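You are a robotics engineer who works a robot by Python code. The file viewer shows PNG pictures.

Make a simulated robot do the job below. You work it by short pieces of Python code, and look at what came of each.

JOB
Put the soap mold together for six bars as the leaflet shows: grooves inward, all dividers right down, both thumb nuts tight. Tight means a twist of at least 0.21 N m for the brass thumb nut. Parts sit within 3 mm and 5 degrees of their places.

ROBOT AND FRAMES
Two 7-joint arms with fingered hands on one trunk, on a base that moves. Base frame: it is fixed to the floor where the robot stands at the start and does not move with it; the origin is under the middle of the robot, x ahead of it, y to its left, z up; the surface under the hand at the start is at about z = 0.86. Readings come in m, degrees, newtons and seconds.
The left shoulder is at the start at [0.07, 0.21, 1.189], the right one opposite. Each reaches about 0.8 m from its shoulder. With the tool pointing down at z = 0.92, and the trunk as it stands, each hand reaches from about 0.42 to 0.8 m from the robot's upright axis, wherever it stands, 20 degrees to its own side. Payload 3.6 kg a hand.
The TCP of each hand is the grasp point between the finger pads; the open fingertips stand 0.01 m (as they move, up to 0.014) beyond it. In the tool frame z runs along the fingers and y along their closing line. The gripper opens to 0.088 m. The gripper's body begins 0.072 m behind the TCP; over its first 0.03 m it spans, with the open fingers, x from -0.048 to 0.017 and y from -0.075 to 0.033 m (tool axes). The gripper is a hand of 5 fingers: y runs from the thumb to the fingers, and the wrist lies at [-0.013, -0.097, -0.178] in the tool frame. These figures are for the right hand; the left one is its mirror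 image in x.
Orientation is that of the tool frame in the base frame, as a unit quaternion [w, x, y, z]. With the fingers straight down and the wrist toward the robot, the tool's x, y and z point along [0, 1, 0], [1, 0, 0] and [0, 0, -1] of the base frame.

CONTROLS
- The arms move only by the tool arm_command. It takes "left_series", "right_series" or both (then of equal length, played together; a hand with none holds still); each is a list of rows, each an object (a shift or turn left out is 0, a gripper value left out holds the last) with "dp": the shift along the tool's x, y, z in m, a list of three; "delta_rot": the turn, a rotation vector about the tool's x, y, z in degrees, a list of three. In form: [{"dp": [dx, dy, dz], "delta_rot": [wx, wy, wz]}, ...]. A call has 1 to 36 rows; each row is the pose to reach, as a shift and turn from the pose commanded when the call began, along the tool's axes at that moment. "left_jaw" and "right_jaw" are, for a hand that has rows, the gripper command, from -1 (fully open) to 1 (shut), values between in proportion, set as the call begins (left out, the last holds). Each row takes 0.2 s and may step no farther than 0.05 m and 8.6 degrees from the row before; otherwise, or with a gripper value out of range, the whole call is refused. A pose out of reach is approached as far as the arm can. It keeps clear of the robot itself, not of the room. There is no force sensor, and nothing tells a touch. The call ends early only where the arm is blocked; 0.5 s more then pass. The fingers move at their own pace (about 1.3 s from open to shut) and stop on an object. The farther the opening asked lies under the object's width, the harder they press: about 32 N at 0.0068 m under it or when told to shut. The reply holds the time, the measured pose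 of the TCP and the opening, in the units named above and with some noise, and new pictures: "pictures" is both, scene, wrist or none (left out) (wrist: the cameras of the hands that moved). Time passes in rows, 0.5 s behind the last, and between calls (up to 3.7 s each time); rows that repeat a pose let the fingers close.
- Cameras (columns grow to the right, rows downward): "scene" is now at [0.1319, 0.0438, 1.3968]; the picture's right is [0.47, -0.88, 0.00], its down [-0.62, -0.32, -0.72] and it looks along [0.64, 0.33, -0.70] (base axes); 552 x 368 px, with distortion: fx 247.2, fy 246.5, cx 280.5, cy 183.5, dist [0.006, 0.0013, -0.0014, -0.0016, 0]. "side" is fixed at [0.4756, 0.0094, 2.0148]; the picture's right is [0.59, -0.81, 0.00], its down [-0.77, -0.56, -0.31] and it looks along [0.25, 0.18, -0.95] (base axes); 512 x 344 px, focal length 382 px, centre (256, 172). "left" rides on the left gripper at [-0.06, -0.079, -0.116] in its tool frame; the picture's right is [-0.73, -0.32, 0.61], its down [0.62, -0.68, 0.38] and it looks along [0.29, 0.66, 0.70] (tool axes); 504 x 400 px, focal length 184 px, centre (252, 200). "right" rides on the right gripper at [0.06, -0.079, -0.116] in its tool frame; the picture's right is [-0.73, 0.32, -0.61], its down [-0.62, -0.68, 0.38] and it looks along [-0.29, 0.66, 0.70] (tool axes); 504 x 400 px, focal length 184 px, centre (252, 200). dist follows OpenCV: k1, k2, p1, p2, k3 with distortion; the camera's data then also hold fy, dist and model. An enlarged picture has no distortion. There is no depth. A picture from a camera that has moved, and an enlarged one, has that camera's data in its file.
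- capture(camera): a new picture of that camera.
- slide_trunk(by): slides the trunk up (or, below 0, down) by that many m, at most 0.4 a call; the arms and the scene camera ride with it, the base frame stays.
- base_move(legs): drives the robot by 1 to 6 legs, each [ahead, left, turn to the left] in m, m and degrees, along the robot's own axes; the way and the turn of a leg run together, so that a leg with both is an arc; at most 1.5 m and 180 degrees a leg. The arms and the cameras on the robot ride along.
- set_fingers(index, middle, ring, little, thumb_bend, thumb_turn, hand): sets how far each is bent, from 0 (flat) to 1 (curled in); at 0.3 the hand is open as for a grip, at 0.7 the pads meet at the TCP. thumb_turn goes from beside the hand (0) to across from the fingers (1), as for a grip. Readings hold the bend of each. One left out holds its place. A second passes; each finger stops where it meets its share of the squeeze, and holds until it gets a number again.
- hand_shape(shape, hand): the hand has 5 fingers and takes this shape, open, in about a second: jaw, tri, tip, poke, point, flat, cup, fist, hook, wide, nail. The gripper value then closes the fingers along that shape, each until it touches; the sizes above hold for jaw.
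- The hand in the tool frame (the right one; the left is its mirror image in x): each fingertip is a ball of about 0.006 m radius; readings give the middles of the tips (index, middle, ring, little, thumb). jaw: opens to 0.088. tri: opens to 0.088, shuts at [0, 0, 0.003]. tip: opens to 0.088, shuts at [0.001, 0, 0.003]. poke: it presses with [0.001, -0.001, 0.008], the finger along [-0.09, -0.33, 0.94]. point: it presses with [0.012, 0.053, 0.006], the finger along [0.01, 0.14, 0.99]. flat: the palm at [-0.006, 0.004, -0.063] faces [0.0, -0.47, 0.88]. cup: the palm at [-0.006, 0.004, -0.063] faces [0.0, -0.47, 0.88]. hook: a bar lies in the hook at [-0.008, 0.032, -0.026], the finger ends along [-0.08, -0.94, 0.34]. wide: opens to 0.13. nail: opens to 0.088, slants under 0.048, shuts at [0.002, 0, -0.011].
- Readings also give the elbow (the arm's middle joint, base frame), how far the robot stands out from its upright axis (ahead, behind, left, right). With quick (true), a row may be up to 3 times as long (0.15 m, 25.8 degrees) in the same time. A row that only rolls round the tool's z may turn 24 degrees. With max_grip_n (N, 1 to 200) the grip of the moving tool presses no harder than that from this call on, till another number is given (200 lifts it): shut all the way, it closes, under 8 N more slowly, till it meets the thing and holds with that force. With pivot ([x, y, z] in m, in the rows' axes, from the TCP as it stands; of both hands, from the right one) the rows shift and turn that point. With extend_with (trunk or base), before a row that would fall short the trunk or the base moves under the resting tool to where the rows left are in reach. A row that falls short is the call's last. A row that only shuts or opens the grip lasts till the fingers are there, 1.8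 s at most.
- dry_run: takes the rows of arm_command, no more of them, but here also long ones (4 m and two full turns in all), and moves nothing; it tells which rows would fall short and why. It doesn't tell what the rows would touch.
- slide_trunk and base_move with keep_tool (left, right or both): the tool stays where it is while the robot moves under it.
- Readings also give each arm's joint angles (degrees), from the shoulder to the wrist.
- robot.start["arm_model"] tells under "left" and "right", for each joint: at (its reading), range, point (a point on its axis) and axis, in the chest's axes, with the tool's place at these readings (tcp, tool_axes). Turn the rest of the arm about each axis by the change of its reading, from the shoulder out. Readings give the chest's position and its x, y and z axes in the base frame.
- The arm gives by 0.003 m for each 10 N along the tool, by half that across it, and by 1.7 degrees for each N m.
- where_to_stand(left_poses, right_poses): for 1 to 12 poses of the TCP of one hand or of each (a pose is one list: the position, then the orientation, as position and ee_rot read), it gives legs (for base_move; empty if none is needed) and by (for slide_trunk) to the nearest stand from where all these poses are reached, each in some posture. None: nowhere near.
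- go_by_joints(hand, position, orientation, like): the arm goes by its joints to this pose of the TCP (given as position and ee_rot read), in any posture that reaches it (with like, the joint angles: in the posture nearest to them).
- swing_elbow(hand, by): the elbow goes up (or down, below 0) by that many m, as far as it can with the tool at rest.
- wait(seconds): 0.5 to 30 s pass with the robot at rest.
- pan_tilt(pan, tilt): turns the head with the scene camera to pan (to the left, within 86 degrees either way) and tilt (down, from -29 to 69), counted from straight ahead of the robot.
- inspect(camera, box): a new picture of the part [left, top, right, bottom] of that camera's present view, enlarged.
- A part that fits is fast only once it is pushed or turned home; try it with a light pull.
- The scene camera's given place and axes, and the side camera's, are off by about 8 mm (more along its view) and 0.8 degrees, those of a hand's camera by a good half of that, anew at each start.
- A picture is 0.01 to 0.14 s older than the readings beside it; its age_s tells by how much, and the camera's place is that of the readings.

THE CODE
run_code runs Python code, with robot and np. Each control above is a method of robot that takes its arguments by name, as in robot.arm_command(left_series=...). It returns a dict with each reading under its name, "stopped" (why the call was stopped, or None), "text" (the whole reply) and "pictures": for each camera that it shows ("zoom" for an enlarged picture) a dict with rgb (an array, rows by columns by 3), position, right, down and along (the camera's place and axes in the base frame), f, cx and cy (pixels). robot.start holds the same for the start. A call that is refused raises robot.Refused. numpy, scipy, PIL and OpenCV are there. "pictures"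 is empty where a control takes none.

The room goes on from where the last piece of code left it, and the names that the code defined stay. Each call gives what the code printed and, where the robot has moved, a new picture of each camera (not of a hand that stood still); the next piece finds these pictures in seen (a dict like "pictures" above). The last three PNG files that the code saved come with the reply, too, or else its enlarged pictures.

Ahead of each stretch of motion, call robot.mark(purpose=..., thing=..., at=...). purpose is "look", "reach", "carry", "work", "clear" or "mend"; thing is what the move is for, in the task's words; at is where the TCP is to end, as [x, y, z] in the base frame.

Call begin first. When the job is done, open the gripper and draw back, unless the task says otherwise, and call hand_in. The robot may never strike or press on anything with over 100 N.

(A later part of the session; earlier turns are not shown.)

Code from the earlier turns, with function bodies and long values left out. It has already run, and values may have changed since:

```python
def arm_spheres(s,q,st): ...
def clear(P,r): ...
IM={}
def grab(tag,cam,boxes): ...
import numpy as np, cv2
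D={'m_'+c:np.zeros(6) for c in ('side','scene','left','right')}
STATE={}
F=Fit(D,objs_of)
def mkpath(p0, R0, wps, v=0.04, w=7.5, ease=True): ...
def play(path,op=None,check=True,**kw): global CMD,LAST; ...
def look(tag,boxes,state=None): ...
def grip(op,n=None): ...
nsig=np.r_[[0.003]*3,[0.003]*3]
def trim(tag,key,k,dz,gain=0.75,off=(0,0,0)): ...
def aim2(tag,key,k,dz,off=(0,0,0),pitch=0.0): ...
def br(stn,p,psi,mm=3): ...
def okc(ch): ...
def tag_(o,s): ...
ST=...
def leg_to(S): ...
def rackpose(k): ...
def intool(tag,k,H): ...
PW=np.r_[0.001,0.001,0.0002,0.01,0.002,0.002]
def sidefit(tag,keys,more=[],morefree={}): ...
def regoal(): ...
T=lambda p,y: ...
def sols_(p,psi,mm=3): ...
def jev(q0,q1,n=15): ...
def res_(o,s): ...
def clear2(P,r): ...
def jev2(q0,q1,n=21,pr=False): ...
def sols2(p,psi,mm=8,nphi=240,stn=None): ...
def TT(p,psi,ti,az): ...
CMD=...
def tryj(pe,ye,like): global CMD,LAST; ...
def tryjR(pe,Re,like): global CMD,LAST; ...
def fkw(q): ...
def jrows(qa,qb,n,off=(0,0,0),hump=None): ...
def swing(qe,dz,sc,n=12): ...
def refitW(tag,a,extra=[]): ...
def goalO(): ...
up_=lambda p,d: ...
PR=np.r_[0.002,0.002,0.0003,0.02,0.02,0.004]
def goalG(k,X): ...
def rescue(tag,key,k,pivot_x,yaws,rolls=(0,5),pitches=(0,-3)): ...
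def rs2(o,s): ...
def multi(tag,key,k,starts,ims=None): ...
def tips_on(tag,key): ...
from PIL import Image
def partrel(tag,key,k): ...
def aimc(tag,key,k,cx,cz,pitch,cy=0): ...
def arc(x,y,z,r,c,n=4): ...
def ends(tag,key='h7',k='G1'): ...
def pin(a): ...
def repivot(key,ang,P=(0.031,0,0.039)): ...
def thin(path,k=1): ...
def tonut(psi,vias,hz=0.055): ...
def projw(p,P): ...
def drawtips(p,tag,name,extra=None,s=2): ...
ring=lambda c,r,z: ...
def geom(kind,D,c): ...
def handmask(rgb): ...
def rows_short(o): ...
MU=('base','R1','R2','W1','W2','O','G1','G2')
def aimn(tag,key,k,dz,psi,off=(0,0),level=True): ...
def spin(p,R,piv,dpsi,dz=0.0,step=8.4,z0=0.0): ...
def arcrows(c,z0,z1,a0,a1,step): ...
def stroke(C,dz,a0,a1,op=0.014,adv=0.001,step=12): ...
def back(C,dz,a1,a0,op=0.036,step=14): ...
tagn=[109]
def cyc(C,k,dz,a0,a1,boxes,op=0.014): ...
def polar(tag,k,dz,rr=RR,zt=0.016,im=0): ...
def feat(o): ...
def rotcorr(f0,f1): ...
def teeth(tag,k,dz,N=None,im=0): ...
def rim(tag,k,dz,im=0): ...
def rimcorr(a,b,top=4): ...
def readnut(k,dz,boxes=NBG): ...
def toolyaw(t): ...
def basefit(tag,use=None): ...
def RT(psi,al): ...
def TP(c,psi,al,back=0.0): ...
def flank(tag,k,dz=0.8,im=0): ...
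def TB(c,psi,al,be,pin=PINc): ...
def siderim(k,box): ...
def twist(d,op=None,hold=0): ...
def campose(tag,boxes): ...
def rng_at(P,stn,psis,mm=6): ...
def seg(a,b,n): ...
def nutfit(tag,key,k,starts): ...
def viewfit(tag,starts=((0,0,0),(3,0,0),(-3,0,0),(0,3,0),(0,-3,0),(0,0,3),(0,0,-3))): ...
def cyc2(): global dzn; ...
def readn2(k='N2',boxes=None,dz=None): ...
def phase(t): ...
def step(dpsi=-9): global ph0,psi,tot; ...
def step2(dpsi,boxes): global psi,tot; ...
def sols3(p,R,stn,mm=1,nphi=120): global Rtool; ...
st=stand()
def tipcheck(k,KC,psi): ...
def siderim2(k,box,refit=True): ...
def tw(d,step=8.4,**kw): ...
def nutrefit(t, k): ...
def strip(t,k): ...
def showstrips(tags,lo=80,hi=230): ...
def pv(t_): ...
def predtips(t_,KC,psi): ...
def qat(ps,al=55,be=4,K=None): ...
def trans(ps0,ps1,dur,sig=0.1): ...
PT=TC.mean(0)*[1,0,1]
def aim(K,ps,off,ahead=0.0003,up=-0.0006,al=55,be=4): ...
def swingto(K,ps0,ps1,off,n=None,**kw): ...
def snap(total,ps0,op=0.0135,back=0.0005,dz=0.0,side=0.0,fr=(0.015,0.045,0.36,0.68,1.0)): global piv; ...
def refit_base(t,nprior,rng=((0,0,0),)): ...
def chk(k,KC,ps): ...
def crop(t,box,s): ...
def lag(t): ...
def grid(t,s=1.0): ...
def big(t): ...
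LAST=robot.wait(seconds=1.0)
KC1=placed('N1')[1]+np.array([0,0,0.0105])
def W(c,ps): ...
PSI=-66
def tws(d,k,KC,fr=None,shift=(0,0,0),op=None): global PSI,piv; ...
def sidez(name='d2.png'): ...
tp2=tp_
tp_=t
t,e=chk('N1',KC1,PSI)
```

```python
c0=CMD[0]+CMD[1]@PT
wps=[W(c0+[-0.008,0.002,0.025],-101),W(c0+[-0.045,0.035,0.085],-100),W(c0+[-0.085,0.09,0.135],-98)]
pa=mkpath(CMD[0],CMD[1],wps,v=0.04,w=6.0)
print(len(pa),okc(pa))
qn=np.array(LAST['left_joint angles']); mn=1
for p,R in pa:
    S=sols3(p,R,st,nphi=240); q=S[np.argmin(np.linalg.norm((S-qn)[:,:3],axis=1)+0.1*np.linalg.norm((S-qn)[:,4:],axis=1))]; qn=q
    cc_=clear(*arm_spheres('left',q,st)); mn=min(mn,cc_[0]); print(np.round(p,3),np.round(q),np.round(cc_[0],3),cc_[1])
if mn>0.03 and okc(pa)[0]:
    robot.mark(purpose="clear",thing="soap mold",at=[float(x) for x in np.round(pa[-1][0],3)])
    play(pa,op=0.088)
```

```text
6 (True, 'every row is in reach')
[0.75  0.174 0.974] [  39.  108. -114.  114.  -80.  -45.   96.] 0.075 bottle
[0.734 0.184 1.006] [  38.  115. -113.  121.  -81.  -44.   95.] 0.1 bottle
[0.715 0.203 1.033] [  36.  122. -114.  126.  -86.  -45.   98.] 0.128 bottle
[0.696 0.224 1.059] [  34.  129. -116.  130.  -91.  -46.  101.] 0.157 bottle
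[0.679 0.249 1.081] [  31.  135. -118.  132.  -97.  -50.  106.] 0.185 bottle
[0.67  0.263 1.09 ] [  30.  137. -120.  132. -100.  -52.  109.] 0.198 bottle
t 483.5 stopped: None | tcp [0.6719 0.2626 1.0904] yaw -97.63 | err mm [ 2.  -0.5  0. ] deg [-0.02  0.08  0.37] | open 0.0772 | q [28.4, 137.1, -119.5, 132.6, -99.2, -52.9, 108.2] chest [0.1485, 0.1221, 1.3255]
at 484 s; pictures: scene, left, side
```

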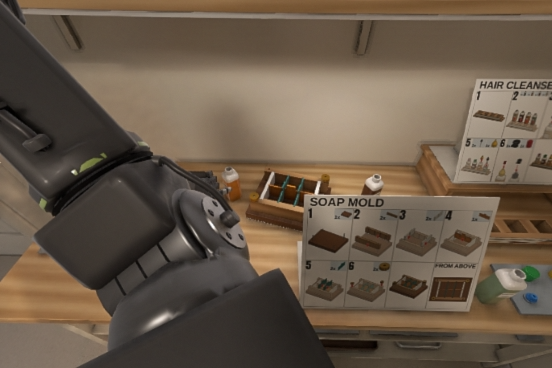

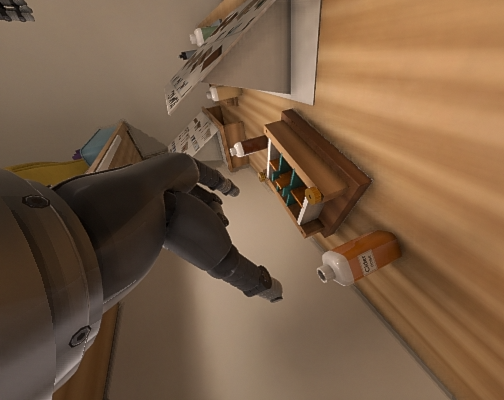

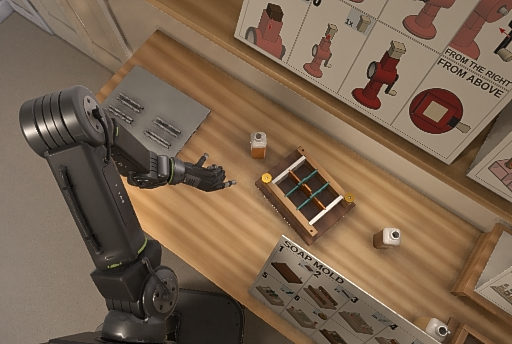

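```python
print(LAST['left_fingertips'],LAST['left_bend'])
IM['sdF']=[]; STATE['sdF']=dict(ST); D['n_sdF']=np.zeros(6)
grab('sdF','side',[[250,140,335,197],[290,160,375,217],[262,185,360,251]])
F.run(IM['sdF'],{'base':(None,np.array([0.01,0.01,1e-5,0.1,1e-5,1e-5]))},rads=(16,10,6,4,3,2),use=list(MU),verbose=False)
print('base',np.round(D['base'][:3]*1000,1),round(np.degrees(D['base'][3]),2))
t='left%d'%tagn[0]; tagn[0]+=1
look(t,[[245,105,375,245],[250,150,330,225]],ST); viewfit(t)
free={'n_sdF':(np.zeros(6),np.r_[[0.0004]*3,[0.0002]*3]),'n_'+t:(np.zeros(6),nsig)}
keys=[k for k in ST]
for k in keys: free['in_'+k]=(None,PW if k[0]=='R' else PR)
before={k:D['in_'+k].copy() for k in keys}
F.run(IM['sdF']+IM[t],free,use=['base']+keys,rads=(6,4,3,2,2),verbose=False)
for k in keys: print(k,np.round(D['in_'+k][:3]*1000,2),np.round(np.degrees(D['in_'+k][3:]),2),'| change mm',np.round((D['in_'+k]-before[k])[:3]*1000,2))
a=robot.inspect(camera='side',box=[235,135,385,255])['pictures']['zoom']['rgb']; Image.fromarray(a).resize((a.shape[1]*2,a.shape[0]*2),Image.BICUBIC).save('d1.png')
b=robot.inspect(camera='scene',box=[240,162,342,230])['pictures']['zoom']['rgb']; c=robot.inspect(camera='scene',box=[395,250,490,313])['pictures']['zoom']['rgb']
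h=min(b.shape[0],c.shape[0]); bc=np.hstack([b[:h],c[:h]]); Image.fromarray(bc).resize((bc.shape[1]*3//2,bc.shape[0]*3//2),Image.BICUBIC).save('d2.png')
d=IM[t][1]['rgb']; Image.fromarray(np.clip(d*1.4,0,255).astype(np.uint8)).resize((d.shape[1]*2,d.shape[0]*2),Image.BICUBIC).save('d3.png')
```

```text
[[0.0001, 0.0485, 0.0018], [0.0071, -0.0034, -0.0404], [0.0209, -0.0056, -0.0458], [0.0305, -0.0072, -0.0519], [0.0, -0.05, 0.0009]] [0.31, 0.93, 0.95, 0.96, 0.35, 0.98]
base [805.7  62.1 891.9] 76.29
R1 [ -1.12 -69.86   0.39] [-0.13 -0.04 -0.1 ] | change mm [ 0.06 -0.05 -0.02]
R2 [-0.46 70.4   0.43] [179.79  -0.01   0.13] | change mm [0.08 0.09 0.27]
W2 [-79.26   0.39   0.32] [-90.12   2.26  -0.21] | change mm [ 0.94 -0.75  0.09]
W1 [78.76  1.03  0.68] [89.77 -0.04  0.02] | change mm [-0.28  0.18  0.15]
O [-0.79  0.15  0.31] [ 0.27 -0.01 -0.07] | change mm [ 0.46 -0.75 -0.1 ]
G2 [23.96  0.55  0.44] [-90.13  -0.21  -0.03] | change mm [-0.64  0.65  0.04]
G1 [-26.99   0.28   0.32] [-90.22  -0.24  -0.04] | change mm [-0.59  0.28 -0.08]
N1 [97.99 71.7  50.21] [-0.   -0.16  0.04] | change mm [-0.01 -0.4   0.01]
N2 [-98.66 -71.91  50.  ] [-0.   -0.31  0.01] | change mm [ 0.44  0.19 -0.1 ]
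at 490 s; pictures: d1.png, d2.png, d3.png
```

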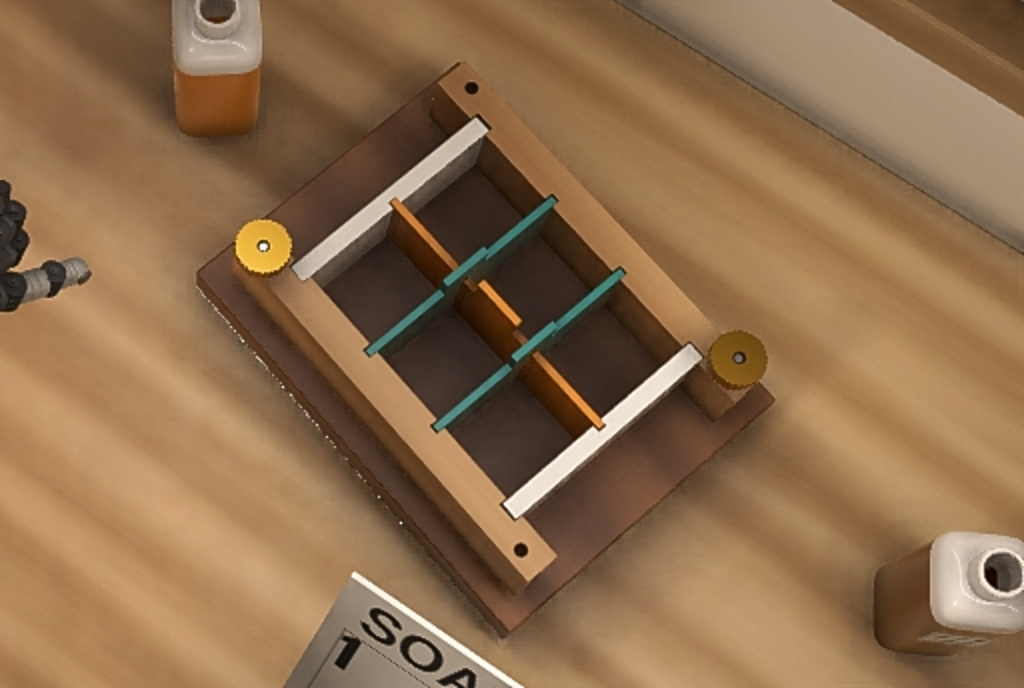

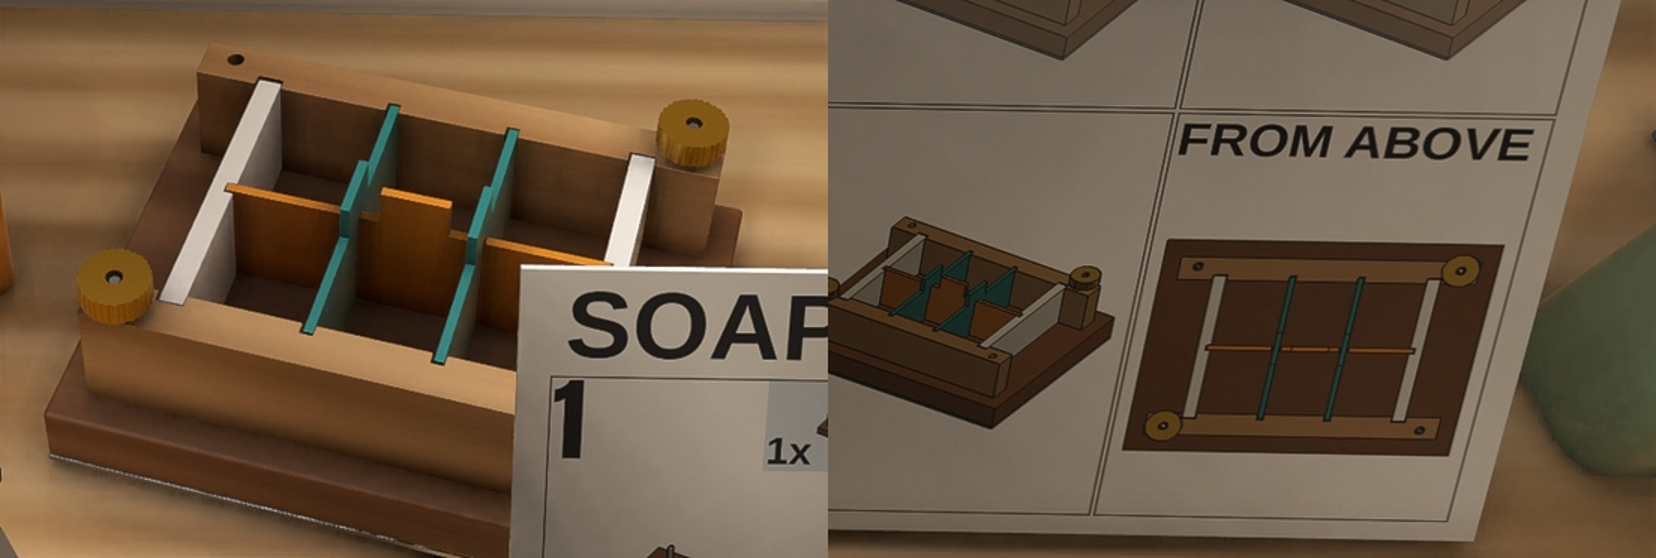

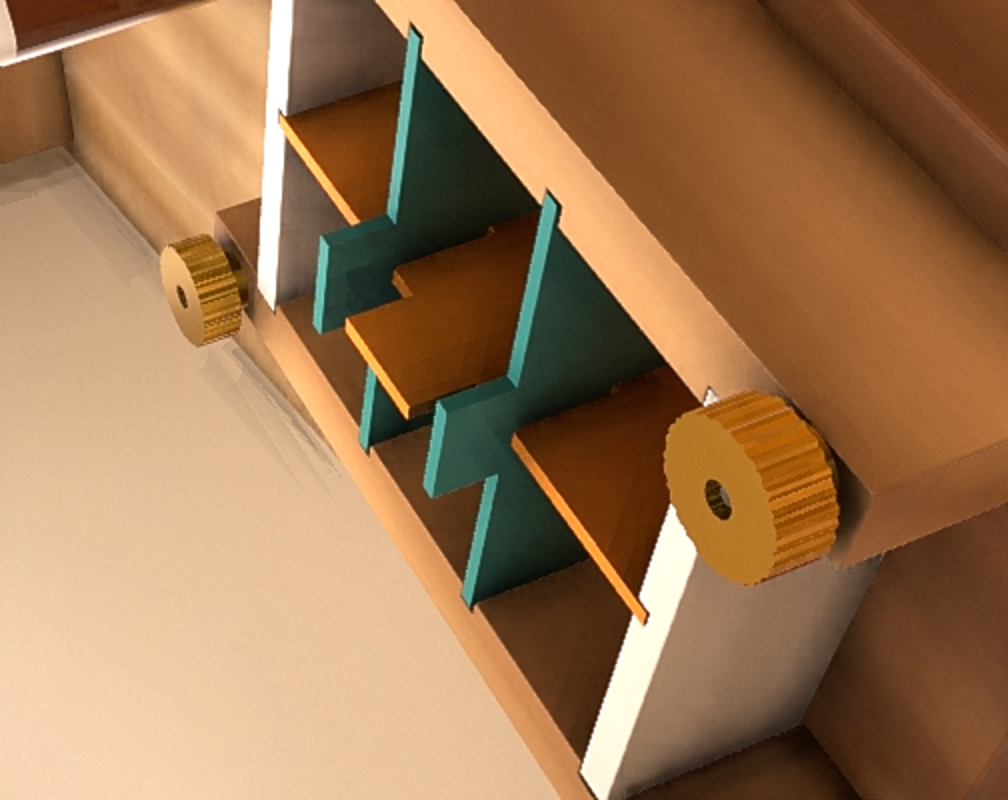

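```python
a=robot.start['pictures']['side']['rgb']; b=robot.capture(camera='side')['pictures']['side']['rgb']
d=np.clip(np.abs(a.astype(float)/a.mean()-b.astype(float)/b.mean())*a.mean()*3,0,255).astype(np.uint8)
Image.fromarray(np.hstack([a,b,d])).save('d1.png')
```

```text
at 492 s; pictures: d1.png
```

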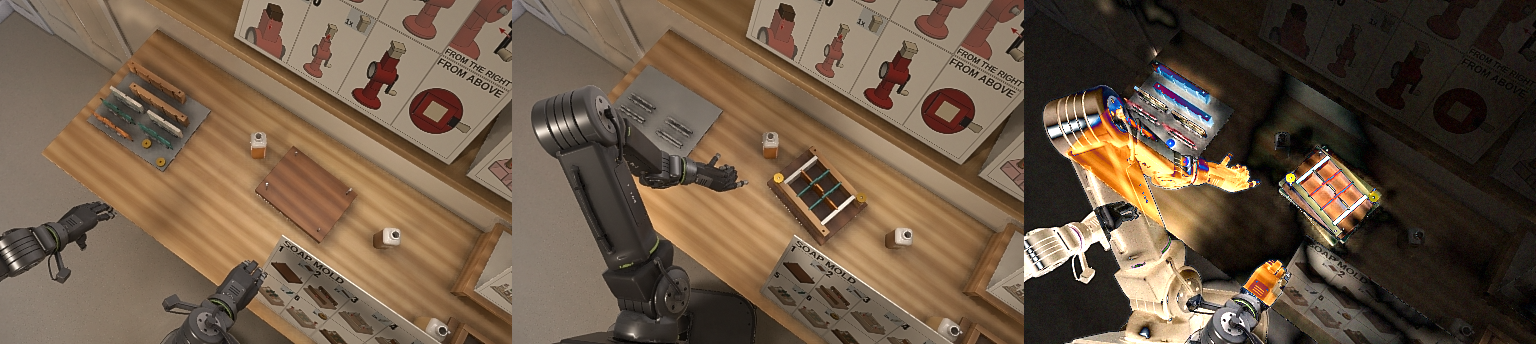

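Request:
hand_in()

```text
Handed in.
```

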